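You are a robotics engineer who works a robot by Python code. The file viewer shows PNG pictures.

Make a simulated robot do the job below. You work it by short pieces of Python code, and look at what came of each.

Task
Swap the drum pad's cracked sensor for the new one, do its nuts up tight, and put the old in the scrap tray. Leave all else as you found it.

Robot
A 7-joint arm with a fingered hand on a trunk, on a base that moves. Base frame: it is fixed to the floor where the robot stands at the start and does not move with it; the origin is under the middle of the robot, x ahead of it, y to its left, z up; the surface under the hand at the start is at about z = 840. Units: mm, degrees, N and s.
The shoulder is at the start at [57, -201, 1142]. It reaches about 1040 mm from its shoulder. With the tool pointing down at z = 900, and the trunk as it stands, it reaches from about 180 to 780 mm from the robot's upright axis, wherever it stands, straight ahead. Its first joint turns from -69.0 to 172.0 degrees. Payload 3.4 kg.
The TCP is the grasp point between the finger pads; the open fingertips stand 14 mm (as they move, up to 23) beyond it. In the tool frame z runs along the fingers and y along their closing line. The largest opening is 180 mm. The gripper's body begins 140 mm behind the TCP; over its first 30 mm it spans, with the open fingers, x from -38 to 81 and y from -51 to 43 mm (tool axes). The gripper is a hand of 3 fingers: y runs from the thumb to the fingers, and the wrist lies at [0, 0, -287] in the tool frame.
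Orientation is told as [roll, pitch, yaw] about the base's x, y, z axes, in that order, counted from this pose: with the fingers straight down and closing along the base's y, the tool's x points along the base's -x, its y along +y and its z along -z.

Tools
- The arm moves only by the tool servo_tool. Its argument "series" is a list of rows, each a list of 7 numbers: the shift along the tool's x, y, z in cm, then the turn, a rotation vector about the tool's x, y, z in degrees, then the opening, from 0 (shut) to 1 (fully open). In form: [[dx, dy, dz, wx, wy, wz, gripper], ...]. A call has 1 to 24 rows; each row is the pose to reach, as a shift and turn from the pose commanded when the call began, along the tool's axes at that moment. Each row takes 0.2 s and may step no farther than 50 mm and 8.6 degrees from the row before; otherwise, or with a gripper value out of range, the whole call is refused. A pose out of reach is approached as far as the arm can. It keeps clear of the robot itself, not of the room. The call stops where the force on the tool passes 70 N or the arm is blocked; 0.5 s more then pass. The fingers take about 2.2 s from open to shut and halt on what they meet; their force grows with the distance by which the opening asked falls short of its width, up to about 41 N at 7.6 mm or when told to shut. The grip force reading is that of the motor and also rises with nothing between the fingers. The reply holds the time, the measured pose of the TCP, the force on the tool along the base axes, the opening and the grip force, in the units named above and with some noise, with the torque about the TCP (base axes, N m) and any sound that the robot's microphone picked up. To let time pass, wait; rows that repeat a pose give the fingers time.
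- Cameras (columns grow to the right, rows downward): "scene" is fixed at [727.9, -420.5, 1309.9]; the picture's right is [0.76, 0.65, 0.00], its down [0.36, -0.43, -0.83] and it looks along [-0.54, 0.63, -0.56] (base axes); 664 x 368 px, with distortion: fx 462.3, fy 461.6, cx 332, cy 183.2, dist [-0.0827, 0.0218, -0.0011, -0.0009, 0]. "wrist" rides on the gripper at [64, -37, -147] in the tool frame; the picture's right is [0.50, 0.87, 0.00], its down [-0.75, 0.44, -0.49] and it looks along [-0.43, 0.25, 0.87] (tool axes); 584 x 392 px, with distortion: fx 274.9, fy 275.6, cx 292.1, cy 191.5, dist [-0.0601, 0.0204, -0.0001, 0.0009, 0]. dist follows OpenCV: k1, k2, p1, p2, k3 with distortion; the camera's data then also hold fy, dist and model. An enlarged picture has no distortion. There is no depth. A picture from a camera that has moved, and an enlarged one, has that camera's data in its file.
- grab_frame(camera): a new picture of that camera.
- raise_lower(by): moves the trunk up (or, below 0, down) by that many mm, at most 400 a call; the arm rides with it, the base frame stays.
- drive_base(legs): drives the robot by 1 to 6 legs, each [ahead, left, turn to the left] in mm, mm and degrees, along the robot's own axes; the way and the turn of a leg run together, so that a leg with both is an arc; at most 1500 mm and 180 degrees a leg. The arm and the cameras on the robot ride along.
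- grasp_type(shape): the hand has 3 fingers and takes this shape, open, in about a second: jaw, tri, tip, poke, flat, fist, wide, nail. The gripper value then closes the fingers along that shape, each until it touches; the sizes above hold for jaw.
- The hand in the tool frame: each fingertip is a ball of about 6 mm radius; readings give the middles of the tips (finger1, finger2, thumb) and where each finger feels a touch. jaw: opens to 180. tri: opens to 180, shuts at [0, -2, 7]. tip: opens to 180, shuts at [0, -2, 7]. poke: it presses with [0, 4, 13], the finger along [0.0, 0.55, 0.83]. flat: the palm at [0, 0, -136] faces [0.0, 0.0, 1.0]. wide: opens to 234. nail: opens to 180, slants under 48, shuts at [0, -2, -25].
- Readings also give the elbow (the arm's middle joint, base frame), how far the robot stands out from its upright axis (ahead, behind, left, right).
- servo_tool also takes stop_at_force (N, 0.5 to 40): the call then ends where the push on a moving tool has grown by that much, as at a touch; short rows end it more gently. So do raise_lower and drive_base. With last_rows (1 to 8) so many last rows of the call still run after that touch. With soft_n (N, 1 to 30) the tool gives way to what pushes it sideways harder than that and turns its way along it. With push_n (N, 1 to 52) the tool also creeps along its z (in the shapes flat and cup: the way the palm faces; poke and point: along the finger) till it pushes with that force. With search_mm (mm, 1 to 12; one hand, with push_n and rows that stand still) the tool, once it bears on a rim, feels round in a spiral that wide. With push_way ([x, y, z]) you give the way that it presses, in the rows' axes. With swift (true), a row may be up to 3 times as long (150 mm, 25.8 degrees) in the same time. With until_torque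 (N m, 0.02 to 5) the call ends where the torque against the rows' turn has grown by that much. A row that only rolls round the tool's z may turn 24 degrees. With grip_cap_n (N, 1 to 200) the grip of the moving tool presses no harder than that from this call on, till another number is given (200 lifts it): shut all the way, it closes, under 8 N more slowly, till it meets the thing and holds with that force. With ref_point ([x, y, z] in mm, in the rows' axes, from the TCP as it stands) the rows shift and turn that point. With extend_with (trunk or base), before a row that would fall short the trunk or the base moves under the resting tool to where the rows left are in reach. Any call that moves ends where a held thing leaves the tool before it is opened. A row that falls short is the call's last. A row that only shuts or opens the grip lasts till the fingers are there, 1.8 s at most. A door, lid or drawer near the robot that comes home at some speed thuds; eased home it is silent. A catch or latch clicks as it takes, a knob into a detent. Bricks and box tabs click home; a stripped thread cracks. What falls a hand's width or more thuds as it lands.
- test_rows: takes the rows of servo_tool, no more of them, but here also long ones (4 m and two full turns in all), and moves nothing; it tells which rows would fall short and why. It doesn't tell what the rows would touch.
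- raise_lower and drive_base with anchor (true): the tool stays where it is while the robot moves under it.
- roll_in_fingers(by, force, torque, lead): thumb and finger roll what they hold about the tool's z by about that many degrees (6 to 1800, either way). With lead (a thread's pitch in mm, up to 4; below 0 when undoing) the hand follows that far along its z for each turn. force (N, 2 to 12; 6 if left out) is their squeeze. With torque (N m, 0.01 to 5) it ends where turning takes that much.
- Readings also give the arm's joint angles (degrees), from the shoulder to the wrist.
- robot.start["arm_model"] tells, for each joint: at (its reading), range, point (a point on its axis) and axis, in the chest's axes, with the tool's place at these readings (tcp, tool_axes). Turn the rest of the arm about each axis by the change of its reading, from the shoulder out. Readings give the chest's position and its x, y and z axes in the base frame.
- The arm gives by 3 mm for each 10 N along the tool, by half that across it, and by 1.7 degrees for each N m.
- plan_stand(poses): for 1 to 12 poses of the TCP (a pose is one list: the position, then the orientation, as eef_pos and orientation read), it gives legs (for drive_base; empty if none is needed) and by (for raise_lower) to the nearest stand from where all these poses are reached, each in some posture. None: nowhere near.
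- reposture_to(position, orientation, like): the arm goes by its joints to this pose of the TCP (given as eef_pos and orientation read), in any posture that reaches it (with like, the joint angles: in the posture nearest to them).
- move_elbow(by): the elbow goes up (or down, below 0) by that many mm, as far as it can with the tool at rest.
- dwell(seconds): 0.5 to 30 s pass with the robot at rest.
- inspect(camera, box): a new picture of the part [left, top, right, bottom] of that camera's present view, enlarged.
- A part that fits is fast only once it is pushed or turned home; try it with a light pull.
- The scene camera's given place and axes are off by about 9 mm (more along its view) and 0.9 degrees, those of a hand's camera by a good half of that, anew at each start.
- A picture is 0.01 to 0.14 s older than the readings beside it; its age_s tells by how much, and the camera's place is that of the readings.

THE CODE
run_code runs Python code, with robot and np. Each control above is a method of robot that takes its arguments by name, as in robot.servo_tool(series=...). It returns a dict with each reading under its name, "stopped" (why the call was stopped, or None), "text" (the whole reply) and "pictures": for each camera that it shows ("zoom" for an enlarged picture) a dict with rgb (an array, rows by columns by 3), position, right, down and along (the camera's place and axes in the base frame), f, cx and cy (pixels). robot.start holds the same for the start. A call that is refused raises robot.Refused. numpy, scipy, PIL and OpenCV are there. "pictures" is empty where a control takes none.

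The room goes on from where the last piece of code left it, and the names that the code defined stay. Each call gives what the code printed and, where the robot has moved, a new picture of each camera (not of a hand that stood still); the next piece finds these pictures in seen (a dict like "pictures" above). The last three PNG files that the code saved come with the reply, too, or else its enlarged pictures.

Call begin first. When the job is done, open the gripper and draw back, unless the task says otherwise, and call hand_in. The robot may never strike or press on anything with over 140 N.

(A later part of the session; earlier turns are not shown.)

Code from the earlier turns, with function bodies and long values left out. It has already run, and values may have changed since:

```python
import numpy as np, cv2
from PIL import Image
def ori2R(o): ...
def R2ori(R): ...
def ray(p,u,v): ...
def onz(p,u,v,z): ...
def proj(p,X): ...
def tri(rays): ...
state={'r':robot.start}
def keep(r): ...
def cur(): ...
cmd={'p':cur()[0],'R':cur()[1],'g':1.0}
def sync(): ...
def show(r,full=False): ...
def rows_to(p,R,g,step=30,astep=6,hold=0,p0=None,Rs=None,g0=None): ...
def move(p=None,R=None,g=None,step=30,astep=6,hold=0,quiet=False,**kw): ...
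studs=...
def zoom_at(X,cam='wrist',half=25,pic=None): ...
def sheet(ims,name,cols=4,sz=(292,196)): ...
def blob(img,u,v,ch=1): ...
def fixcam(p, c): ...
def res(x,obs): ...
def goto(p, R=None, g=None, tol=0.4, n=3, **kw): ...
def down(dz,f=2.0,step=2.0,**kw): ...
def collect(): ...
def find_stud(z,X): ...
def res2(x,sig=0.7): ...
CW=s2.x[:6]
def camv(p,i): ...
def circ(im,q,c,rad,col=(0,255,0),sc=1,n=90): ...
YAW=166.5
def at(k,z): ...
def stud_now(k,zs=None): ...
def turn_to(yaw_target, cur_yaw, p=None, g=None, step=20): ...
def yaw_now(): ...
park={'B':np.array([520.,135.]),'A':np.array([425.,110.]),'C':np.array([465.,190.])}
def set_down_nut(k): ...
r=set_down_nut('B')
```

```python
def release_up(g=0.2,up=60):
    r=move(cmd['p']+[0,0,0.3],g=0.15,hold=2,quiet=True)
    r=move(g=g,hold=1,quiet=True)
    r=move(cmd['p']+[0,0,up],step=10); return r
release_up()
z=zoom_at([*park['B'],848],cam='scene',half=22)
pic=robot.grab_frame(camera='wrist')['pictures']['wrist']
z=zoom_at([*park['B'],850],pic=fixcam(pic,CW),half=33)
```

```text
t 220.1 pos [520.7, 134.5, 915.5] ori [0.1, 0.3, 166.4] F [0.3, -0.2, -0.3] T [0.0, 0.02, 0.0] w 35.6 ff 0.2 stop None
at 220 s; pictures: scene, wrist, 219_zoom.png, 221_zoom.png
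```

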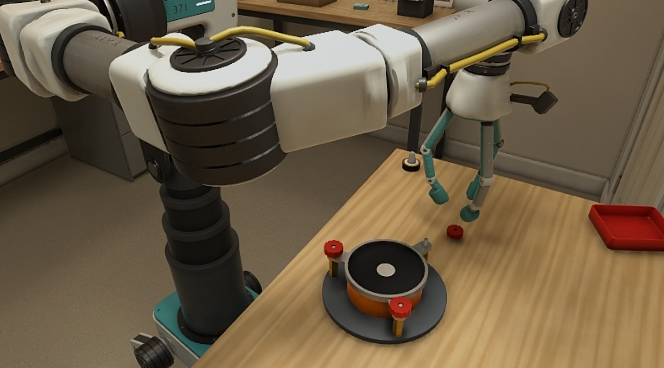

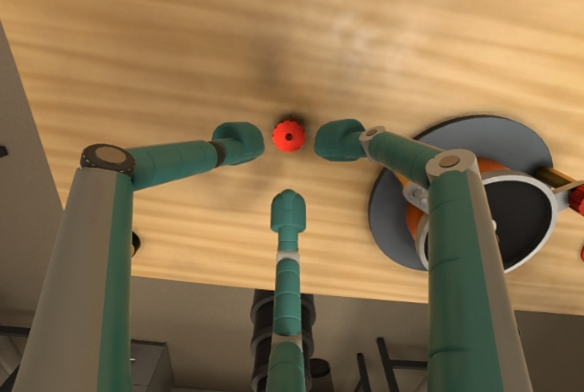

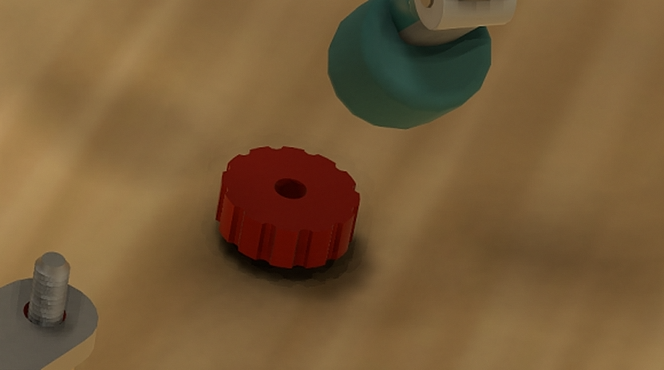

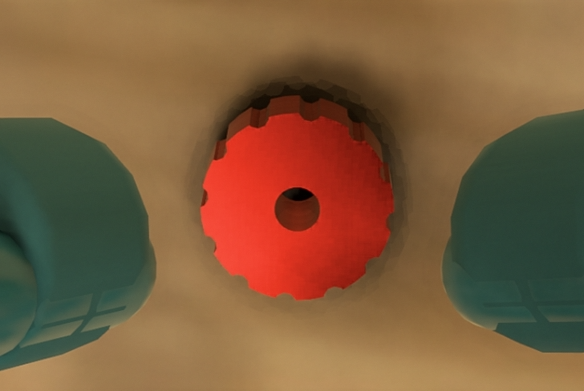

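```python
def approach_nut(k,z=904.6):
    move([cmd['p'][0],cmd['p'][1],950],quiet=True)
    goto(at(k,950),[0,0,YAW],g=0.22,n=0)
    goto(at(k,925),n=1)
    r=down(925-z,f=3,step=2)
    P,n,zz=stud_now(k); print('stud',P,n,P-cur()[0])
    e=(P-cur()[0])[:2]
    if np.linalg.norm(e)>0.9:
        cmd['p']=cur()[0]; move(cmd['p']+np.r_[e*0.6,0])
        P,n,zz=stud_now(k); print('stud',P,n,P-cur()[0])
    r=move(g=0.0,hold=3,grip_cap_n=6); print(r['text'])
    return r
r=approach_nut('A')
z=robot.inspect(camera='wrist',box=[230,120,350,210])
```

```text
t 223.0 pos [430.9, -61.1, 949.1] ori [-0.4, -0.4, 166.6] F [0.1, 0.5, 0.7] T [0.04, 0.02, -0.02] w 39.1 ff 0.1 stop None
t 224.4 pos [431.8, -56.6, 925.2] ori [-0.1, -0.3, 166.7] F [0.2, -0.3, -0.7] T [0.02, 0.02, 0.02] w 39.1 ff 0.0 stop None
t 227.0 pos [433.4, -55.9, 905.1] ori [-0.1, -0.3, 166.6] F [-0.2, -0.1, -0.3] T [0.03, 0.01, -0.01] w 39.1 ff 0.0 stop None
stud [431.36643008 -56.87812755 899.10864028] 1047 [-2.03356992 -0.97812755 -5.99135972]
t 227.6 pos [431.5, -56.6, 904.4] ori [-0.1, -0.3, 166.6] F [0.3, 1.5, 0.3] T [0.0, 0.02, 0.03] w 39.1 ff 0.0 stop None
stud [430.18119899 -58.56306665 899.10864028] 1051 [-1.31880101 -1.96306665 -5.29135972]
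t 229.4 pos [432.2, -57.3, 904.7] ori [-0.1, -0.3, 166.6] F [-0.7, -0.6, 0.6] T [-0.01, -0.01, -0.03] w 21.2 ff 4.2 stop None
time: 229.4
eef_pos: [432.2, -57.3, 904.7]
orientation: [-0.1, -0.3, 166.6]
ft_force: [-0.7, -0.6, 0.6]
mean force: [-0.33, -0.05, -0.16]
ft_torque: [-0.01, -0.01, -0.03]
gripper_width: 21.2
finger_force: 4.2
shape: tip
fingertips: [[14.7, 9.0, 7.6], [-15.8, 7.9, 6.9], [-0.1, -16.4, 6.7]]
touch: [[10.9, 5.5, 7.4], [-12.1, 6.8, 6.9], [-1.0, -11.5, 7.0]]
joint angles: [94.5, 36.7, -82.6, 113.1, -88.5, 96.5, 0.0]
elbow: [377.5, -405.5, 1151.4]
joints allow a turn about the tool's z of: [170.0, -170.0]
trunk travel left (down, up): [-266.0, 276.0]
robot x, y, heading: [-0.6, 1.6, 0.1]
stands out: [542.0, 256.0, 239.0, 480.0]
chest position: [35.3, -4.9, 1159.1]
chest axes: [[0.994, 0.0004, -0.109], [0.0, 1.0, 0.0036], [0.109, -0.0035, 0.994]]
at 229 s; pictures: scene, wrist, 229_zoom.png, 232_zoom.png, 234_zoom.png
```

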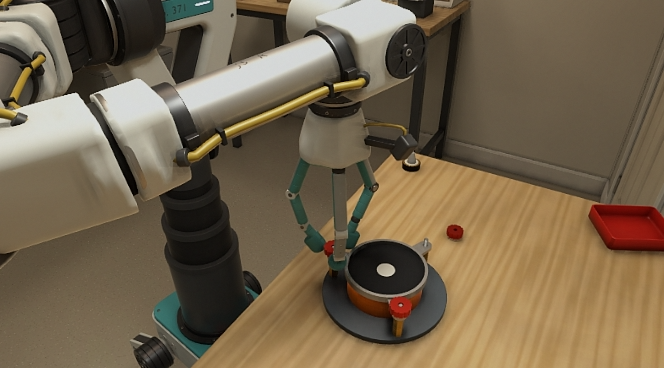

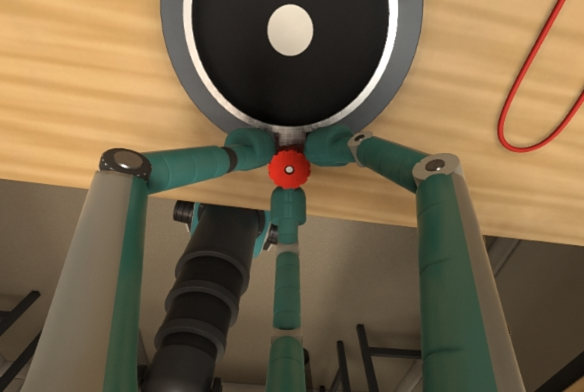

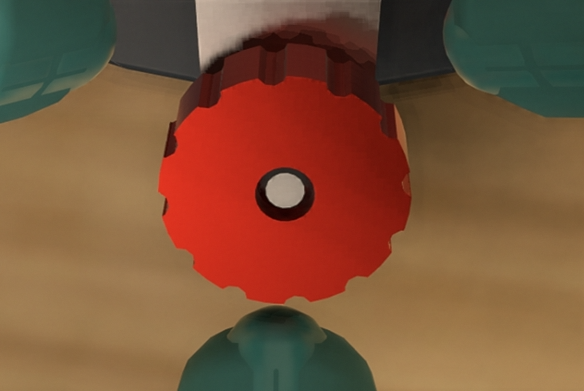

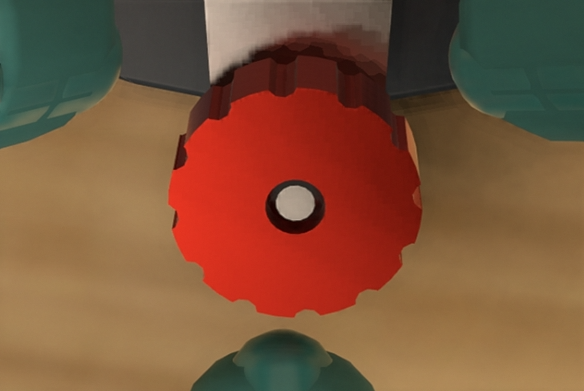

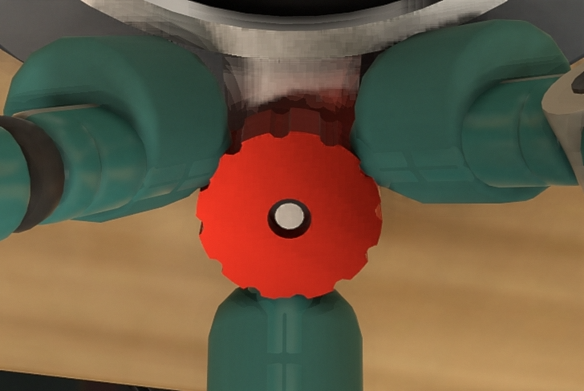

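```python
def brief(r):
    t=r['text'].split('\n')
    print(r['time'],r['eef_pos'],r['orientation'],r['ft_force'],r['gripper_width'],[l for l in t if l.startswith(('fingers rolled','strokes','stopped','sound','heard'))], r['stopped'])
def undo(k,total=0):
    for i in range(4):
        r=keep(robot.roll_in_fingers(by=-720,force=8 if total==0 else 6,lead=-1.0)); sync(); brief(r)
        total+=abs(r['fingers rolled'])
        if 'come off' in r['text']:
            cmd['g']=0.0; return r,total
        if r['stopped']: return r,total
        cmd['g']=0.2
        turn_to(YAW,yaw_now())
        goto(at(k,904.6+min(total/360,3.8)),[0,0,YAW],n=1)
    return r,total
r,tot=undo('A'); print(tot)
z=zoom_at(at('A',900),cam='scene',half=26)
z=robot.inspect(camera='wrist',box=[230,120,350,210])
```

```text
291.7 [430.2, -57.8, 906.2] [0.2, -0.3, 166.0] [-0.3, 0.6, -0.4] 29.8 ['fingers rolled: -720.0', 'strokes: 6'] None
t 293.5 pos [431.1, -57.8, 907.1] ori [-0.1, 0.2, 166.5] F [0.2, -0.3, 0.3] T [-0.03, -0.01, 0.02] w 34.0 ff 0.0 stop None
327.8 [432.1, -57.6, 912.2] [-0.2, 0.4, -43.9] [0.0, 0.4, 0.6] 23.1 ['fingers rolled: -510.0', 'strokes: 4', 'stopped: it has come off its thread and is still held'] it has come off its thread and is still held
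1230.0
at 328 s; pictures: scene, wrist, 242_zoom.png, 243_zoom.png
```

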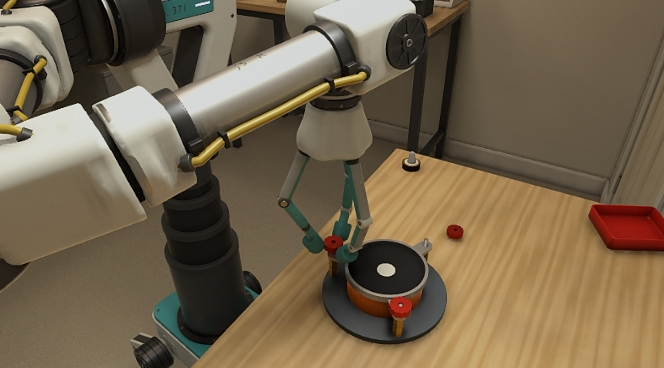

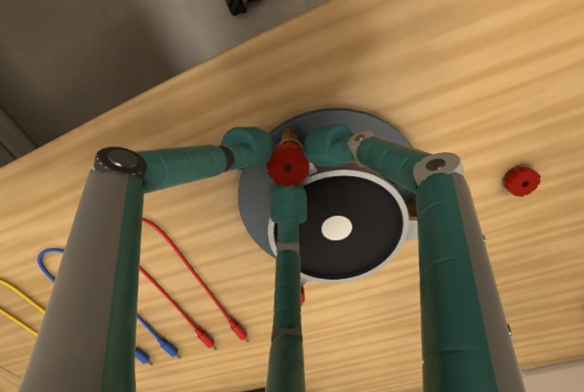

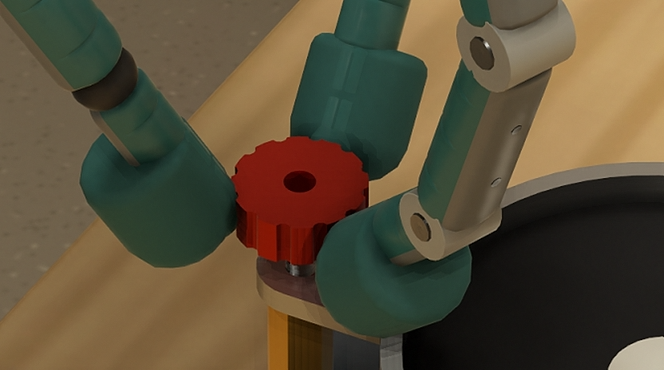

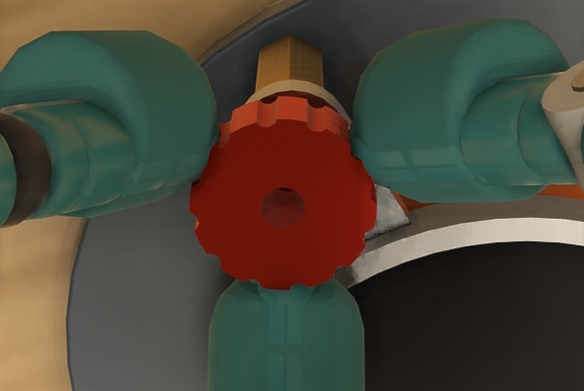

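```python
def lift_nut():
    cmd['g']=0.0
    r=move(cmd['p']+[0,0,14],step=2,grip_cap_n=8)
    r=move(cmd['p']+[0,0,25],step=6); return r
r=lift_nut()
assert r['gripper_width']>18
r=set_down_nut('A')
z=zoom_at([*park['A'],848],cam='scene',half=22)
if r['stopped'] and r['eef_pos'][2]<858:
    release_up()
    pic=robot.grab_frame(camera='wrist')['pictures']['wrist']
    z=zoom_at([*park['A'],850],pic=fixcam(pic,CW),half=33)
```

```text
t 329.8 pos [431.4, -57.4, 927.8] ori [-0.2, 0.4, -43.9] F [0.3, -0.8, 0.1] T [0.03, 0.01, 0.02] w 23.1 ff 5.8 stop None
t 331.3 pos [431.0, -58.5, 952.6] ori [0.0, 0.3, -43.9] F [0.7, -0.4, 0.1] T [-0.04, 0.0, 0.0] w 23.0 ff 5.8 stop None
t 336.1 pos [422.5, 108.7, 951.0] ori [0.0, 0.0, 166.6] F [0.0, 0.8, -0.1] T [-0.02, 0.02, 0.0] w 23.8 ff 5.8 stop None
t 338.0 pos [424.3, 109.5, 866.3] ori [-0.3, 0.0, 166.8] F [-0.8, 0.0, 0.0] T [0.01, 0.04, -0.03] w 23.3 ff 5.6 stop None
STOPPED: stopped in row 17: the force on the tool changed by as much as was asked; the commanded pose now lies on the row's line, as far along as the tool got
t 341.9 pos [422.2, 112.2, 856.1] ori [-0.2, -0.1, 166.7] F [-0.4, -0.5, 0.4] T [-0.02, 0.01, 0.0] w 24.5 ff 6.6 stop stopped in row 17: the force on the tool changed by as much as was asked; the commanded pose now lies on the row's line, as far along as the tool got
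time: 341.9
eef_pos: [422.2, 112.2, 856.1]
orientation: [-0.2, -0.1, 166.7]
ft_force: [-0.4, -0.5, 0.4]
ft_torque: [-0.02, 0.01, 0.0]
gripper_width: 24.5
finger_force: 6.6
shape: tip
fingertips: [[13.8, 7.8, 6.1], [-13.3, 8.6, 7.0], [-0.4, -16.8, 5.9]]
touch: [[11.0, 5.3, 5.6], [-11.7, 6.1, 6.8], [-0.5, -13.8, 6.3]]
joint angles: [95.4, 11.1, -91.0, 98.4, -91.1, 88.9, 10.6]
elbow: [434.9, -245.4, 1153.2]
joints allow a turn about the tool's z of: [160.0, -180.0]
trunk travel left (down, up): [-264.0, 278.0]
robot x, y, heading: [-0.6, 1.6, 0.1]
stands out: [533.0, 256.0, 239.0, 300.0]
chest position: [35.4, -2.2, 1157.4]
chest axes: [[0.9938, 0.0002, -0.1108], [0.0, 1.0, 0.0019], [0.1108, -0.0019, 0.9938]]
stopped in row 17: the force on the tool changed by as much as was asked; the commanded pose now lies on the row's line, as far along as the tool got
t 345.3 pos [423.5, 111.0, 913.6] ori [-0.2, 0.0, 166.7] F [-0.1, 0.1, 0.4] T [0.01, 0.01, -0.02] w 35.7 ff 0.2 stop None
at 345 s; pictures: scene, wrist, 253_zoom.png, 258_zoom.png
```

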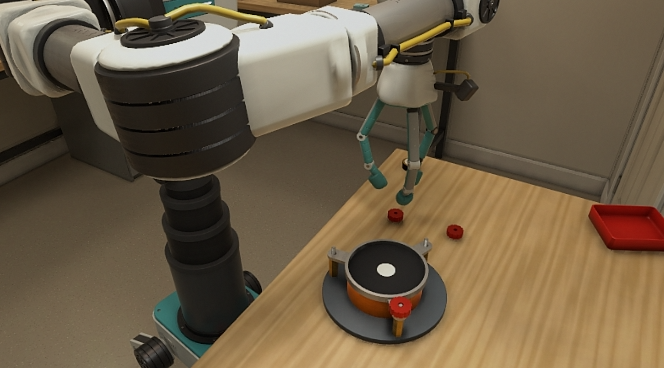

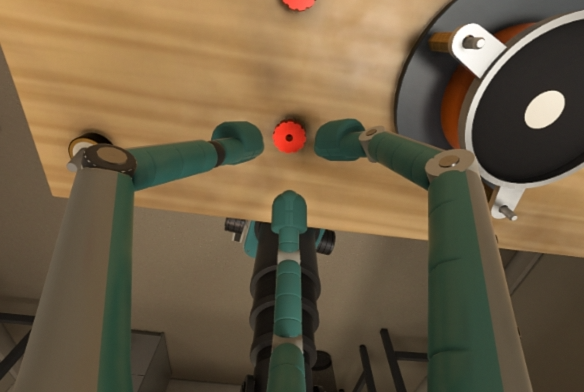

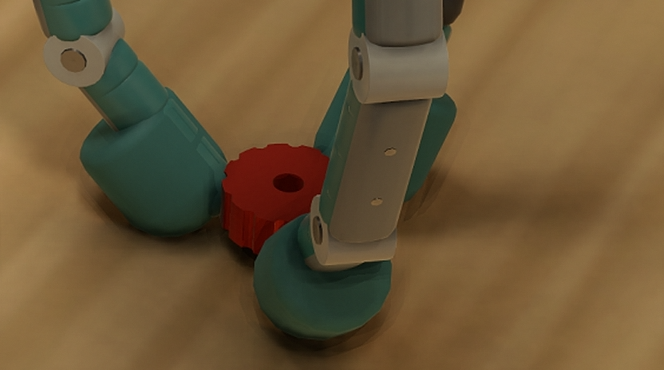

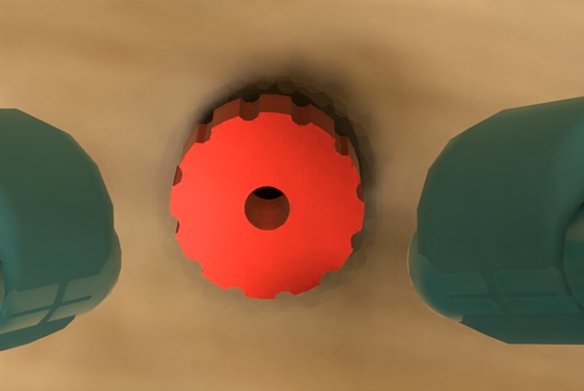

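```python
r=approach_nut('C')
assert 19<r['gripper_width']<27 and 'touch' in r
r,tot=undo('C'); print(tot)
z=zoom_at(at('C',900),cam='scene',half=30)
z=robot.inspect(camera='wrist',box=[230,120,350,210])
```

```text
t 348.6 pos [555.0, -88.9, 947.9] ori [-0.1, 0.1, 166.3] F [-0.1, 0.2, 1.1] T [0.0, 0.01, -0.03] w 38.3 ff 0.1 stop None
t 349.9 pos [555.7, -89.6, 925.7] ori [0.0, 0.1, 166.2] F [0.6, -1.1, -1.0] T [-0.01, 0.0, -0.01] w 38.3 ff 0.0 stop None
t 352.7 pos [556.4, -88.3, 905.3] ori [0.0, 0.2, 166.2] F [-0.2, 0.2, 0.1] T [0.01, -0.02, -0.02] w 38.3 ff 0.1 stop None
stud [555.87741311 -87.0279714  899.25883803] 978 [-0.52258689  1.2720286  -6.04116197]
t 353.0 pos [556.7, -88.6, 905.3] ori [0.0, 0.2, 166.2] F [-0.4, -0.5, -0.6] T [-0.02, -0.01, -0.02] w 38.3 ff 0.1 stop None
stud [555.88861313 -87.03426039 899.25883803] 982 [-0.81138687  1.56573961 -6.04116197]
t 354.8 pos [555.2, -87.5, 904.5] ori [0.0, 0.1, 166.2] F [-1.4, -0.7, 0.4] T [0.0, -0.03, 0.0] w 21.3 ff 3.8 stop None
time: 354.8
eef_pos: [555.2, -87.5, 904.5]
orientation: [0.0, 0.1, 166.2]
ft_force: [-1.4, -0.7, 0.4]
mean force: [-0.41, -0.12, 0.02]
ft_torque: [0.0, -0.03, 0.0]
gripper_width: 21.3
finger_force: 3.8
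shape: tip
fingertips: [[14.5, 7.9, 7.0], [-16.1, 9.0, 7.6], [0.2, -16.7, 6.6]]
touch: [[10.9, 5.0, 7.3], [-11.8, 8.6, 8.4], [-1.0, -12.4, 7.1]]
joint angles: [97.7, 35.4, -86.6, 91.9, -89.0, 94.2, -19.7]
elbow: [383.4, -399.7, 1168.1]
joints allow a turn about the tool's z of: [190.0, -150.0]
trunk travel left (down, up): [-264.0, 278.0]
robot x, y, heading: [-0.6, 1.6, 0.1]
stands out: [660.0, 256.0, 239.0, 476.0]
chest position: [36.1, -4.1, 1158.9]
chest axes: [[0.9939, 0.0004, -0.1101], [0.0, 1.0, 0.0037], [0.1101, -0.0037, 0.9939]]
417.0 [554.5, -87.1, 906.9] [-0.9, -0.1, 165.5] [-0.3, -0.5, -0.3] 31.7 ['fingers rolled: -720.0', 'strokes: 6'] None
t 418.8 pos [555.6, -87.6, 905.0] ori [0.1, 0.2, 166.4] F [-0.2, -0.4, -0.3] T [-0.01, 0.0, -0.01] w 34.4 ff 0.2 stop None
488.3 [555.7, -86.8, 912.1] [-0.3, 0.2, 168.2] [0.2, 0.0, -0.5] 22.7 ['fingers rolled: -720.0', 'strokes: 8', 'stopped: it has come off its thread and is still held'] it has come off its thread and is still held
1440.0
at 488 s; pictures: scene, wrist, 269_zoom.png, 277_zoom.png, 278_zoom.png
```

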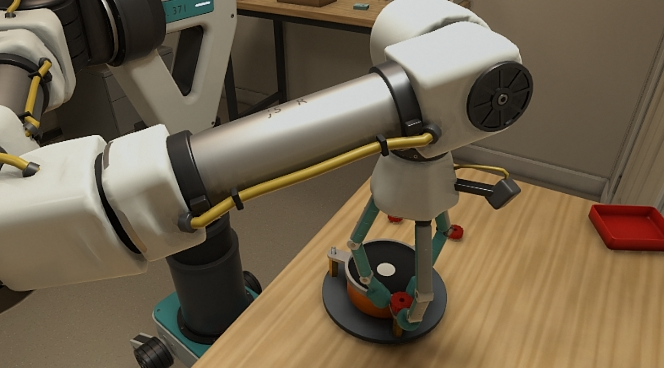

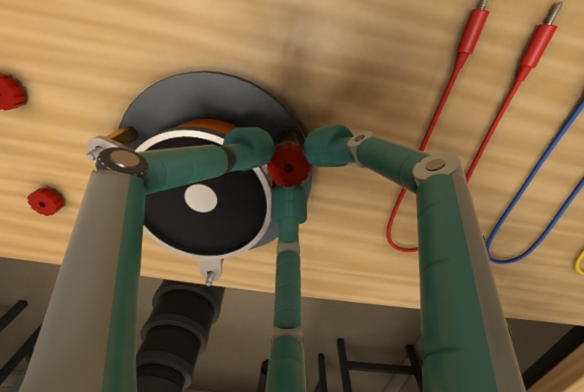

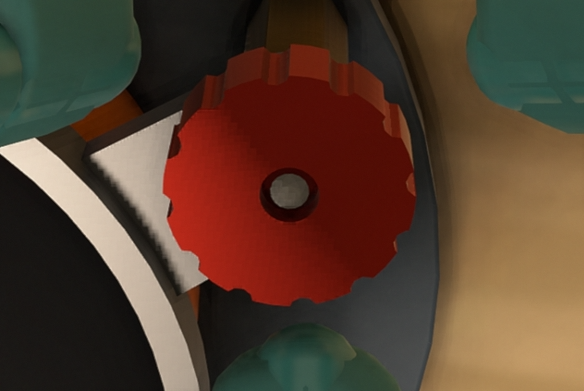

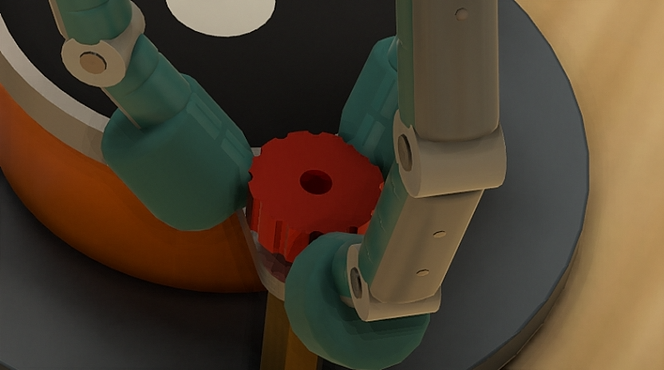

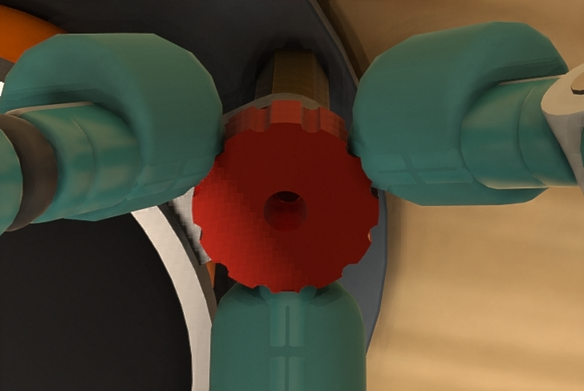

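```python
r=lift_nut()
assert r['gripper_width']>18
r=set_down_nut('C')
if r['stopped'] and r['eef_pos'][2]<858:
    release_up()
    pic=robot.grab_frame(camera='wrist')['pictures']['wrist']
    z=zoom_at([*park['C'],850],pic=fixcam(pic,CW),half=33)
    move([cmd['p'][0],cmd['p'][1],960],quiet=True)
    goto([501.6,-36.9,960],[0,0,YAW-60],g=0.8,n=1)
    print(state['r']['text'])
    z=robot.inspect(camera='scene',box=[310,220,460,345])
    z=robot.inspect(camera='wrist',box=[150,10,430,230])
```

```text
t 490.5 pos [554.3, -87.0, 926.8] ori [-0.3, 0.2, 168.2] F [0.0, -0.3, 0.9] T [0.0, 0.0, 0.01] w 22.8 ff 8.4 stop None
t 491.9 pos [555.0, -87.9, 950.9] ori [-0.3, 0.2, 168.2] F [0.3, 0.6, 0.2] T [0.0, -0.02, 0.01] w 22.8 ff 8.0 stop None
t 495.1 pos [464.6, 191.1, 950.8] ori [-0.1, 0.3, 166.1] F [0.0, -0.3, -0.4] T [0.01, -0.03, 0.02] w 22.6 ff 8.2 stop None
t 496.8 pos [465.2, 190.3, 867.4] ori [-0.2, 0.3, 166.1] F [0.5, -0.1, -0.4] T [0.01, 0.0, 0.0] w 22.6 ff 8.4 stop None
STOPPED: stopped in row 16: the force on the tool changed by as much as was asked; the commanded pose now lies on the row's line, as far along as the tool got
t 500.5 pos [464.6, 191.3, 854.3] ori [-0.2, 0.2, 166.1] F [0.0, 0.3, 0.3] T [0.01, -0.02, -0.01] w 22.5 ff 8.1 stop stopped in row 16: the force on the tool changed by as much as was asked; the commanded pose now lies on the row's line, as far along as the tool got
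time: 500.5
eef_pos: [464.6, 191.3, 854.3]
orientation: [-0.2, 0.2, 166.1]
ft_force: [0.0, 0.3, 0.3]
ft_torque: [0.01, -0.02, -0.01]
gripper_width: 22.5
finger_force: 8.1
shape: tip
fingertips: [[13.2, 7.2, 7.3], [-13.6, 8.6, 6.8], [-0.4, -17.4, 7.6]]
touch: [[11.3, 6.2, 7.0], [-10.1, 6.0, 6.8], [-0.8, -12.8, 7.4]]
joint angles: [92.6, -0.6, -87.8, 80.2, -94.2, 91.4, 4.4]
elbow: [431.4, -164.3, 1137.2]
joints allow a turn about the tool's z of: [170.0, -170.0]
trunk travel left (down, up): [-266.0, 276.0]
robot x, y, heading: [-0.6, 1.6, 0.1]
stands out: [572.0, 256.0, 262.0, 262.0]
chest position: [36.1, -1.5, 1158.8]
chest axes: [[0.9941, 0.0001, -0.1089], [0.0, 1.0, 0.0012], [0.1089, -0.0012, 0.9941]]
stopped in row 16: the force on the tool changed by as much as was asked; the commanded pose now lies on the row's line, as far along as the tool got
t 504.2 pos [464.2, 189.5, 914.8] ori [-0.2, 0.2, 166.1] F [-0.2, -0.4, 0.2] T [0.02, 0.0, 0.03] w 36.1 ff 0.1 stop None
t 508.2 pos [502.1, -36.3, 960.1] ori [0.3, 0.4, 106.5] F [-0.6, 0.1, 1.0] T [0.0, 0.01, 0.01] w 144.4 ff 0.1 stop None
time: 508.2
eef_pos: [502.1, -36.3, 960.1]
orientation: [0.3, 0.4, 106.5]
ft_force: [-0.6, 0.1, 1.0]
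ft_torque: [0.0, 0.01, 0.01]
gripper_width: 144.4
finger_force: 0.1
shape: tip
fingertips: [[67.3, 39.2, 6.6], [-68.3, 39.2, 8.3], [-0.1, -77.9, 6.8]]
joint angles: [99.4, 30.1, -80.8, 97.5, -85.8, 100.9, 51.5]
elbow: [399.7, -369.3, 1184.0]
joints allow a turn about the tool's z of: [120.0, -220.0]
trunk travel left (down, up): [-266.0, 276.0]
robot x, y, heading: [-0.6, 1.7, 0.1]
stands out: [613.0, 256.0, 239.0, 444.0]
chest position: [36.3, -3.4, 1160.2]
chest axes: [[0.9941, 0.0003, -0.1089], [0.0001, 1.0, 0.0033], [0.1089, -0.0033, 0.994]]
at 508 s; pictures: scene, wrist, 291_zoom.png, 295_zoom.png, 296_zoom.png
```

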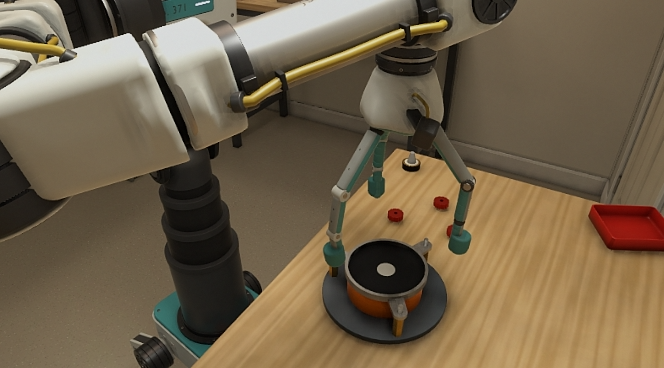

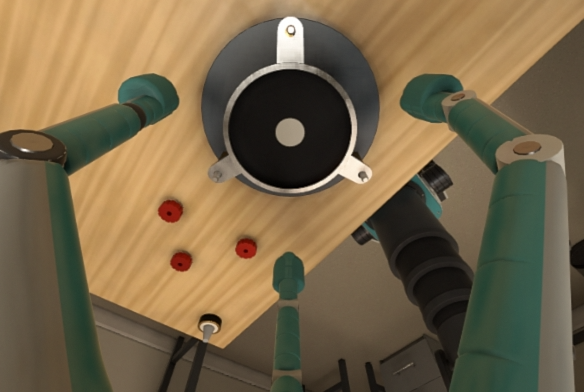

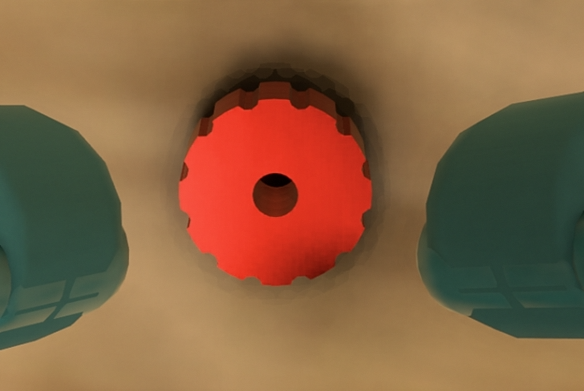

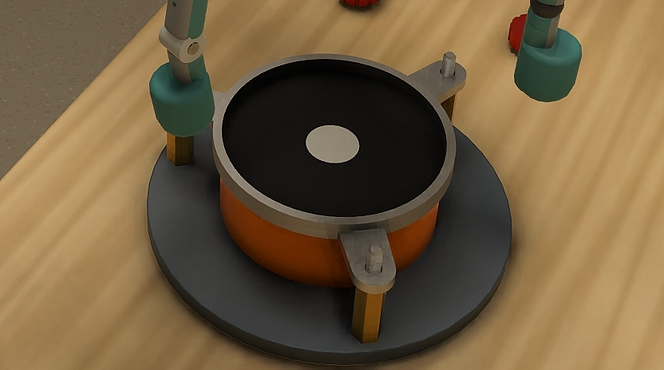

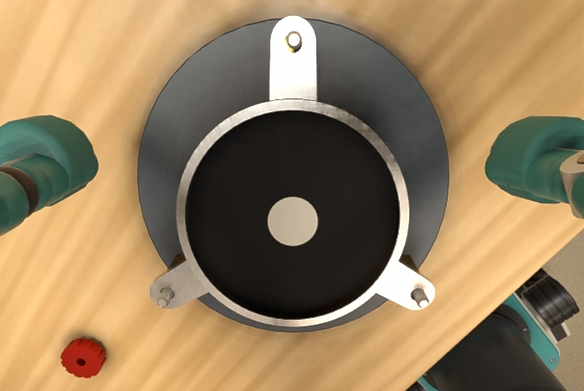

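```python
O=studs['O']
goto([O[0],O[1],925],[0,0,106.5],g=0.75,n=1)
r=down(925-892.3,f=3,step=3)
r=move(g=0.66,hold=1)
z=robot.inspect(camera='scene',box=[310,220,460,345])
r=move(g=0.0,hold=4,grip_cap_n=7); print(r['text'])
z=robot.inspect(camera='scene',box=[310,220,460,345])
zH0=robot.inspect(camera='wrist',box=[130,0,450,290])['pictures']['zoom']
```

```text
t 509.4 pos [501.8, -38.1, 924.7] ori [0.5, 0.3, 106.5] F [-0.2, -0.2, -0.1] T [0.05, -0.02, -0.01] w 135.5 ff 0.0 stop None
t 512.1 pos [501.0, -37.0, 892.2] ori [0.5, 0.3, 106.5] F [-0.5, -0.1, 0.6] T [0.01, 0.02, -0.02] w 135.5 ff 0.1 stop None
t 513.5 pos [501.5, -37.0, 892.2] ori [0.3, 0.2, 106.5] F [-0.4, 0.1, 0.0] T [-0.03, 0.02, 0.0] w 119.9 ff 0.1 stop None
t 515.3 pos [501.5, -37.0, 892.0] ori [0.4, 0.2, 106.5] F [0.2, 1.0, -1.3] T [-0.01, -0.01, 0.02] w 101.3 ff 7.1 stop None
time: 515.3
eef_pos: [501.5, -37.0, 892.0]
orientation: [0.4, 0.2, 106.5]
ft_force: [0.2, 1.0, -1.3]
mean force: [-0.11, 0.07, 0.12]
ft_torque: [-0.01, -0.01, 0.02]
gripper_width: 101.3
finger_force: 7.1
shape: tip
fingertips: [[49.4, 28.3, 6.7], [-49.2, 29.7, 6.8], [0.3, -57.8, 6.9]]
touch: [[45.9, 26.4, 7.0], [-46.7, 26.7, 5.5], [-0.2, -53.6, 7.5]]
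joint angles: [93.9, 31.1, -83.7, 99.3, -91.1, 96.0, 51.5]
elbow: [396.3, -372.2, 1151.2]
joints allow a turn about the tool's z of: [120.0, -220.0]
trunk travel left (down, up): [-266.0, 276.0]
robot x, y, heading: [-0.6, 1.6, 0.1]
stands out: [612.0, 256.0, 239.0, 448.0]
chest position: [36.4, -3.5, 1160.2]
chest axes: [[0.994, 0.0004, -0.1089], [0.0, 1.0, 0.0033], [0.1089, -0.0032, 0.994]]
at 515 s; pictures: scene, wrist, 302_zoom.png, 304_zoom.png, 305_zoom.png
```

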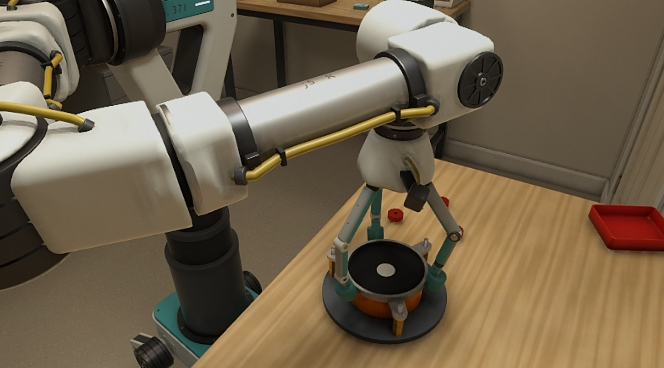

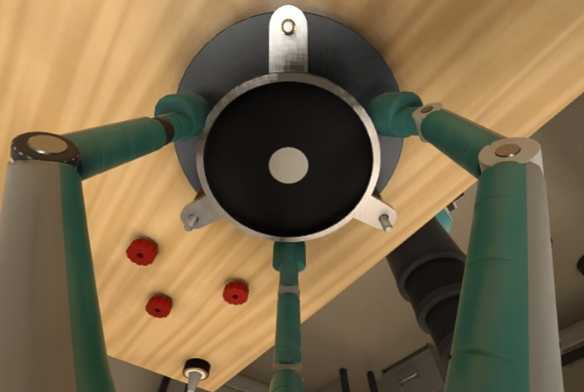

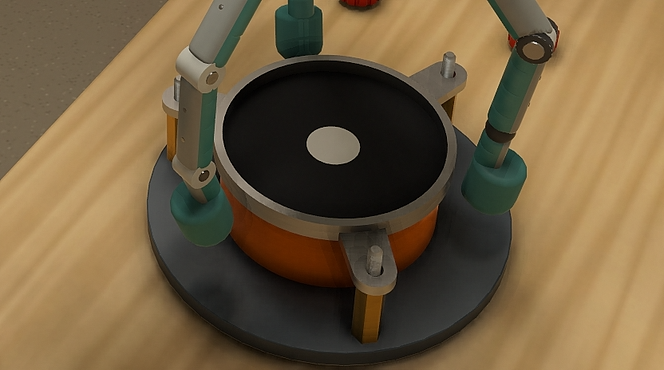

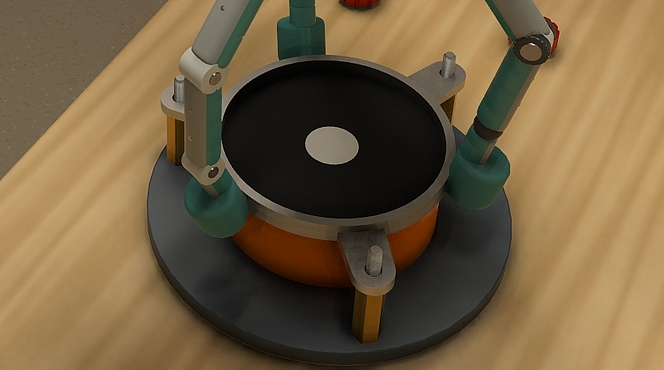

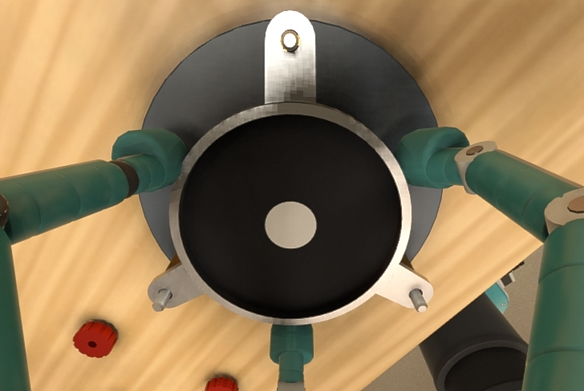

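```python
hoop_pick=cur()
r=move(g=0.0,hold=2,grip_cap_n=14)
r=move(cmd['p']+[0,0,6],step=1,stop_at_force=8); 
r=keep(robot.dwell(seconds=0.6)); print(r['mean force'],r['gripper_width'])
z=robot.inspect(camera='scene',box=[310,220,460,345])
if not r['stopped']:
    r=move(cmd['p']+[0,0,18],step=1.5,stop_at_force=8)
    r=keep(robot.dwell(seconds=0.6)); print(r['text'])
    z=robot.inspect(camera='scene',box=[310,205,460,345])
```

```text
t 516.0 pos [501.5, -36.9, 892.0] ori [0.4, 0.2, 106.5] F [0.2, -0.4, -0.1] T [0.01, 0.02, 0.0] w 99.9 ff 14.1 stop None
t 517.5 pos [501.9, -37.1, 896.4] ori [0.2, 0.2, 106.5] F [0.5, 0.5, -1.6] T [0.02, 0.03, -0.01] w 99.9 ff 14.1 stop None
[0.05, -0.18, -0.93] 99.9
t 520.8 pos [501.8, -36.3, 914.2] ori [0.4, 0.3, 106.5] F [0.6, -0.4, -0.4] T [-0.01, 0.0, 0.0] w 99.8 ff 13.7 stop None
time: 521.4
eef_pos: [501.9, -36.2, 914.4]
orientation: [0.3, 0.4, 106.3]
ft_force: [-0.5, -0.6, -0.4]
mean force: [-0.03, 0.0, -0.61]
ft_torque: [0.04, 0.0, -0.03]
gripper_width: 99.8
finger_force: 13.7
shape: tip
fingertips: [[49.5, 29.2, 7.2], [-49.2, 29.7, 6.8], [-0.4, -56.7, 6.9]]
touch: [[46.0, 26.9, 6.2], [-46.1, 26.8, 7.1], [0.1, -52.8, 7.1]]
joint angles: [95.6, 30.8, -82.5, 98.8, -89.4, 97.7, 51.5]
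elbow: [397.2, -371.7, 1159.7]
trunk travel left (down, up): [-266.0, 276.0]
robot x, y, heading: [-0.6, 1.6, 0.1]
stands out: [613.0, 256.0, 239.0, 446.0]
chest position: [36.4, -3.5, 1160.2]
chest axes: [[0.994, 0.0004, -0.109], [0.0, 1.0, 0.0032], [0.109, -0.0032, 0.994]]
at 521 s; pictures: scene, wrist, 310_zoom.png, 313_zoom.png
```

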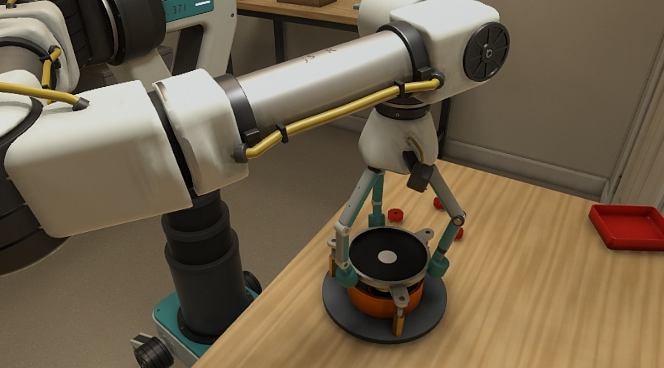

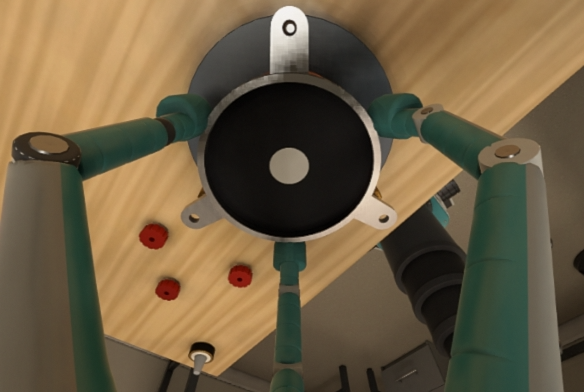

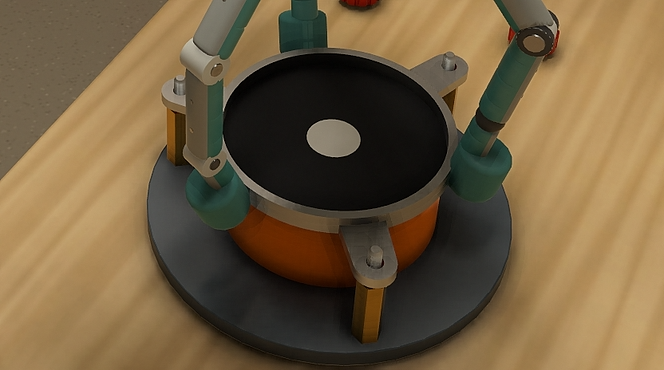

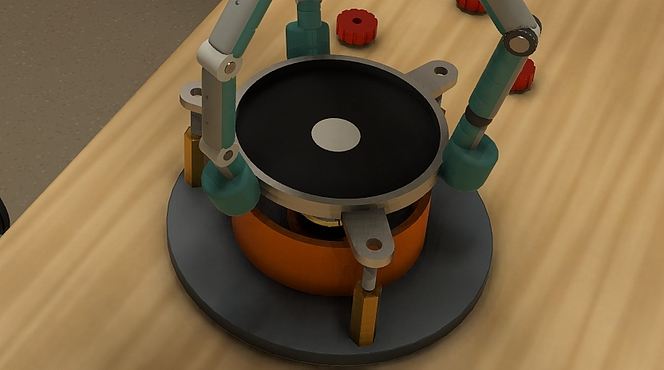

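```python
sync()
r=move([501.8,-36.5,950],[0,0,106.5],step=6)
HP=np.array([665.,105.])
r=move([*HP,950],step=15)
z=robot.inspect(camera='scene',box=[330,225,440,335])
r=goto([*HP,868],n=1,step=10)
r=down(20,f=2.5,step=1.0); print(r['text'])
z=zoom_at([*HP,848],cam='scene',half=60)
```

```text
t 523.0 pos [501.9, -37.8, 949.9] ori [0.0, 0.0, 106.5] F [-0.4, -0.2, -0.6] T [-0.01, 0.0, -0.01] w 99.9 ff 14.1 stop None
t 526.5 pos [664.3, 104.3, 952.1] ori [0.0, -0.3, 106.5] F [0.2, 0.6, -0.3] T [-0.03, -0.01, -0.01] w 99.9 ff 14.6 stop None
t 529.3 pos [665.6, 105.7, 867.8] ori [-0.1, -0.3, 106.5] F [-0.2, 0.0, -1.1] T [-0.01, 0.0, -0.01] w 99.9 ff 14.0 stop None
STOPPED: stopped in row 19: the force on the tool changed by as much as was asked; the commanded pose now lies on the row's line, as far along as the tool got
t 533.5 pos [666.2, 104.9, 856.1] ori [-0.3, -0.1, 106.5] F [0.0, 0.5, 0.3] T [-0.09, 0.05, -0.04] w 99.4 ff 13.7 stop stopped in row 19: the force on the tool changed by as much as was asked; the commanded pose now lies on the row's line, as far along as the tool got
time: 533.5
eef_pos: [666.2, 104.9, 856.1]
orientation: [-0.3, -0.1, 106.5]
ft_force: [0.0, 0.5, 0.3]
ft_torque: [-0.09, 0.05, -0.04]
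gripper_width: 99.4
finger_force: 13.7
shape: tip
fingertips: [[49.5, 29.2, 7.2], [-49.3, 28.7, 7.4], [0.7, -55.9, 6.8]]
touch: [[46.1, 28.0, 8.1], [-46.3, 28.0, 6.5], [-0.2, -52.6, 7.0]]
joint angles: [93.4, 0.4, -86.3, 46.2, -94.7, 90.5, 29.2]
elbow: [435.4, -172.0, 1143.3]
joints allow a turn about the tool's z of: [140.0, -200.0]
trunk travel left (down, up): [-266.0, 276.0]
robot x, y, heading: [-0.7, 1.6, 0.1]
stands out: [760.0, 256.0, 239.0, 263.0]
chest position: [37.3, -1.5, 1160.5]
chest axes: [[0.994, 0.0002, -0.1094], [0.0, 1.0, 0.0015], [0.1094, -0.0015, 0.994]]
stopped in row 19: the force on the tool changed by as much as was asked; the commanded pose now lies on the row's line, as far along as the tool got
at 534 s; pictures: scene, wrist, 317_zoom.png, 322_zoom.png
```

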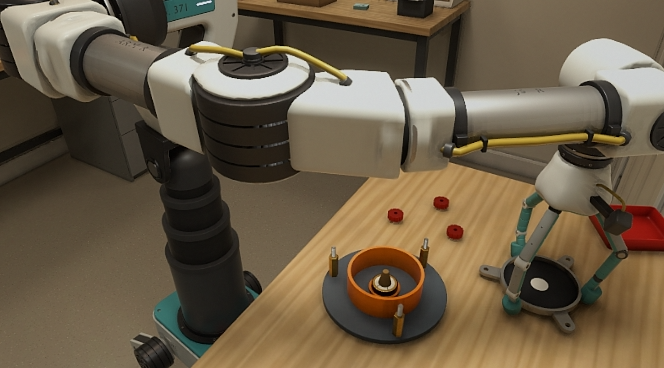

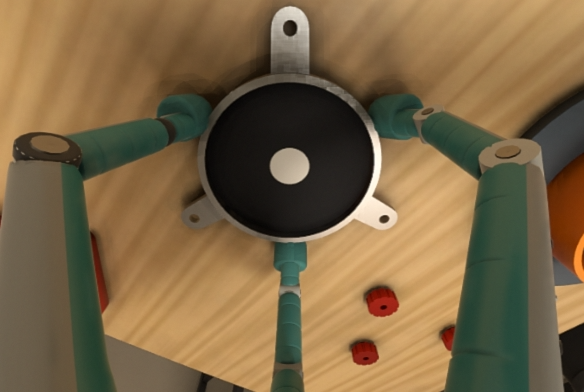

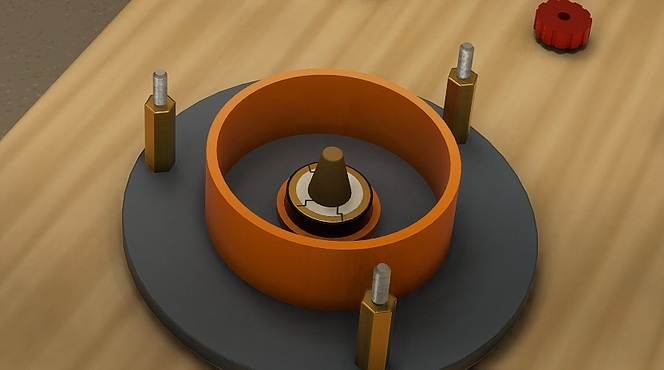

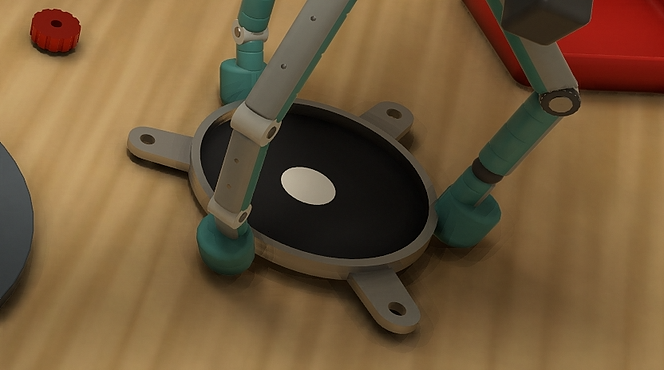

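```python
hoop_put=cur()
r=move(cmd['p']+[0,0,0.3],g=0.6,hold=2)
r=move(g=0.72,hold=1)
r=move(cmd['p']+[0,0,95],step=12)
z=zoom_at([*HP,848],cam='scene',half=60)
r=goto([O[0],O[1],945],[0,0,106.5],g=0.6,n=1)
pic=robot.grab_frame(camera='wrist')['pictures']['wrist']
zS0=zoom_at([O[0],O[1],860],pic=fixcam(pic,CW),half=45)
zS1=robot.inspect(camera='scene',box=[355,258,415,305])['pictures']['zoom']
```

```text
t 535.0 pos [666.3, 105.4, 853.3] ori [-0.2, -0.3, 106.4] F [0.0, 0.8, 0.7] T [-0.03, 0.01, -0.01] w 107.7 ff 0.1 stop None
t 536.0 pos [666.2, 105.5, 853.2] ori [-0.3, -0.3, 106.4] F [0.3, -0.6, -0.4] T [-0.02, 0.02, 0.02] w 129.1 ff 0.0 stop None
t 538.0 pos [664.4, 104.9, 948.4] ori [-0.3, -0.3, 106.4] F [0.4, -0.3, -0.1] T [0.0, 0.01, 0.01] w 128.8 ff 0.1 stop None
t 540.6 pos [500.3, -36.9, 945.1] ori [0.2, 0.0, 107.0] F [0.3, 0.0, 0.0] T [0.02, 0.0, 0.01] w 108.9 ff 0.0 stop None
at 541 s; pictures: scene, wrist, 328_zoom.png, 332_zoom.png, 333_zoom.png
```

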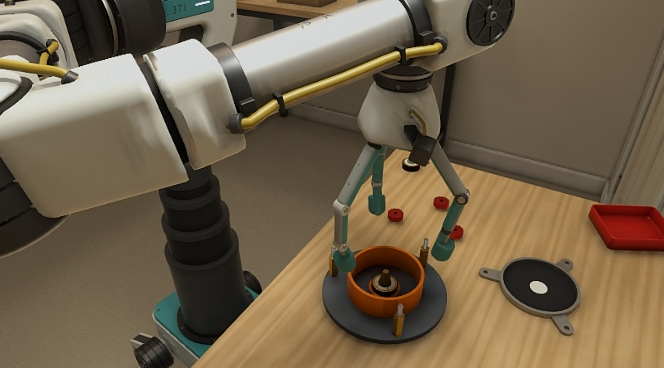

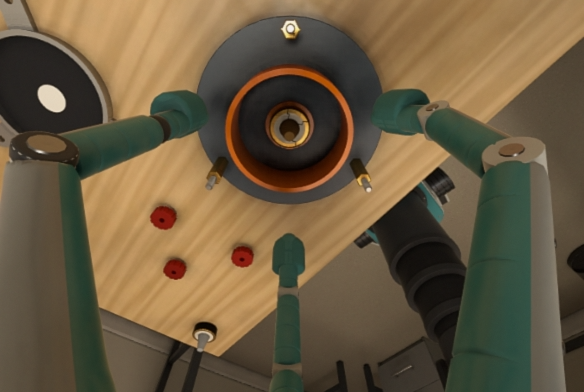

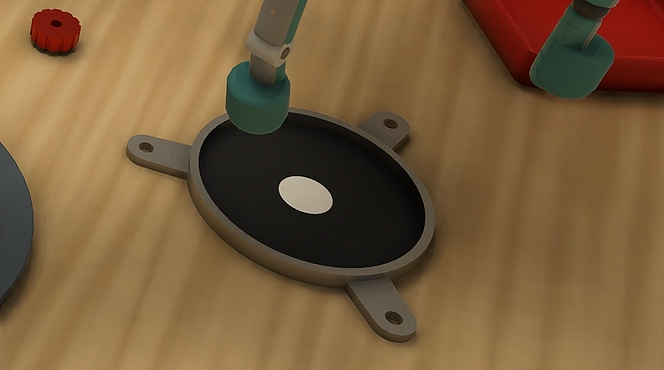

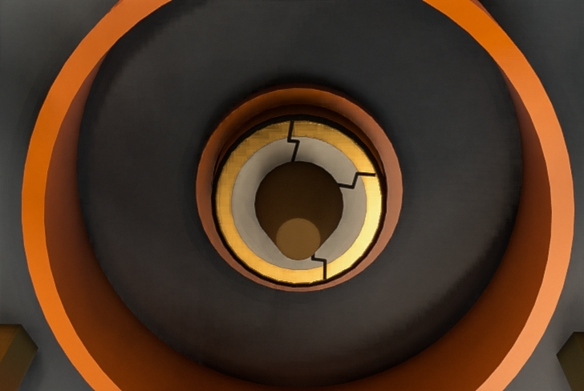

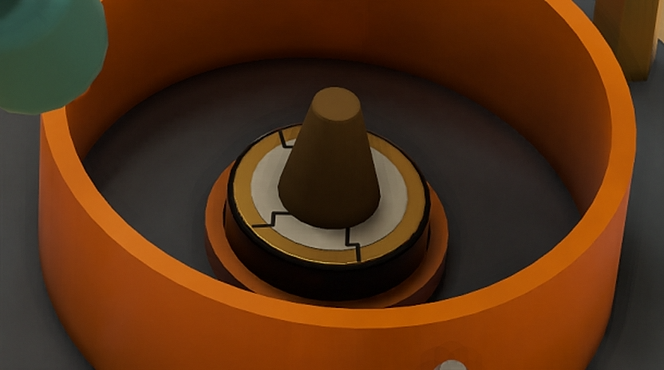

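```python
q=fixcam(zS0,CW)
im=cv2.resize(zS0['rgb'],None,fx=2,fy=2,interpolation=cv2.INTER_CUBIC)
for z_,rad,col in [(882,50,(0,255,0)),(882,46,(0,255,0)),(848,46,(0,255,255)),(862,17,(255,0,255)),(852,21,(255,255,255)),(882,4,(255,0,0))]:
    circ(im,q,[O[0],O[1],z_],rad,col,sc=2)
Image.fromarray(im).save('a.png')
# scene camera: calibrate from known points
zs_=z=robot.inspect(camera='scene',box=[315,225,455,345])['pictures']['zoom']
```

```text
at 541 s; pictures: a.png
```

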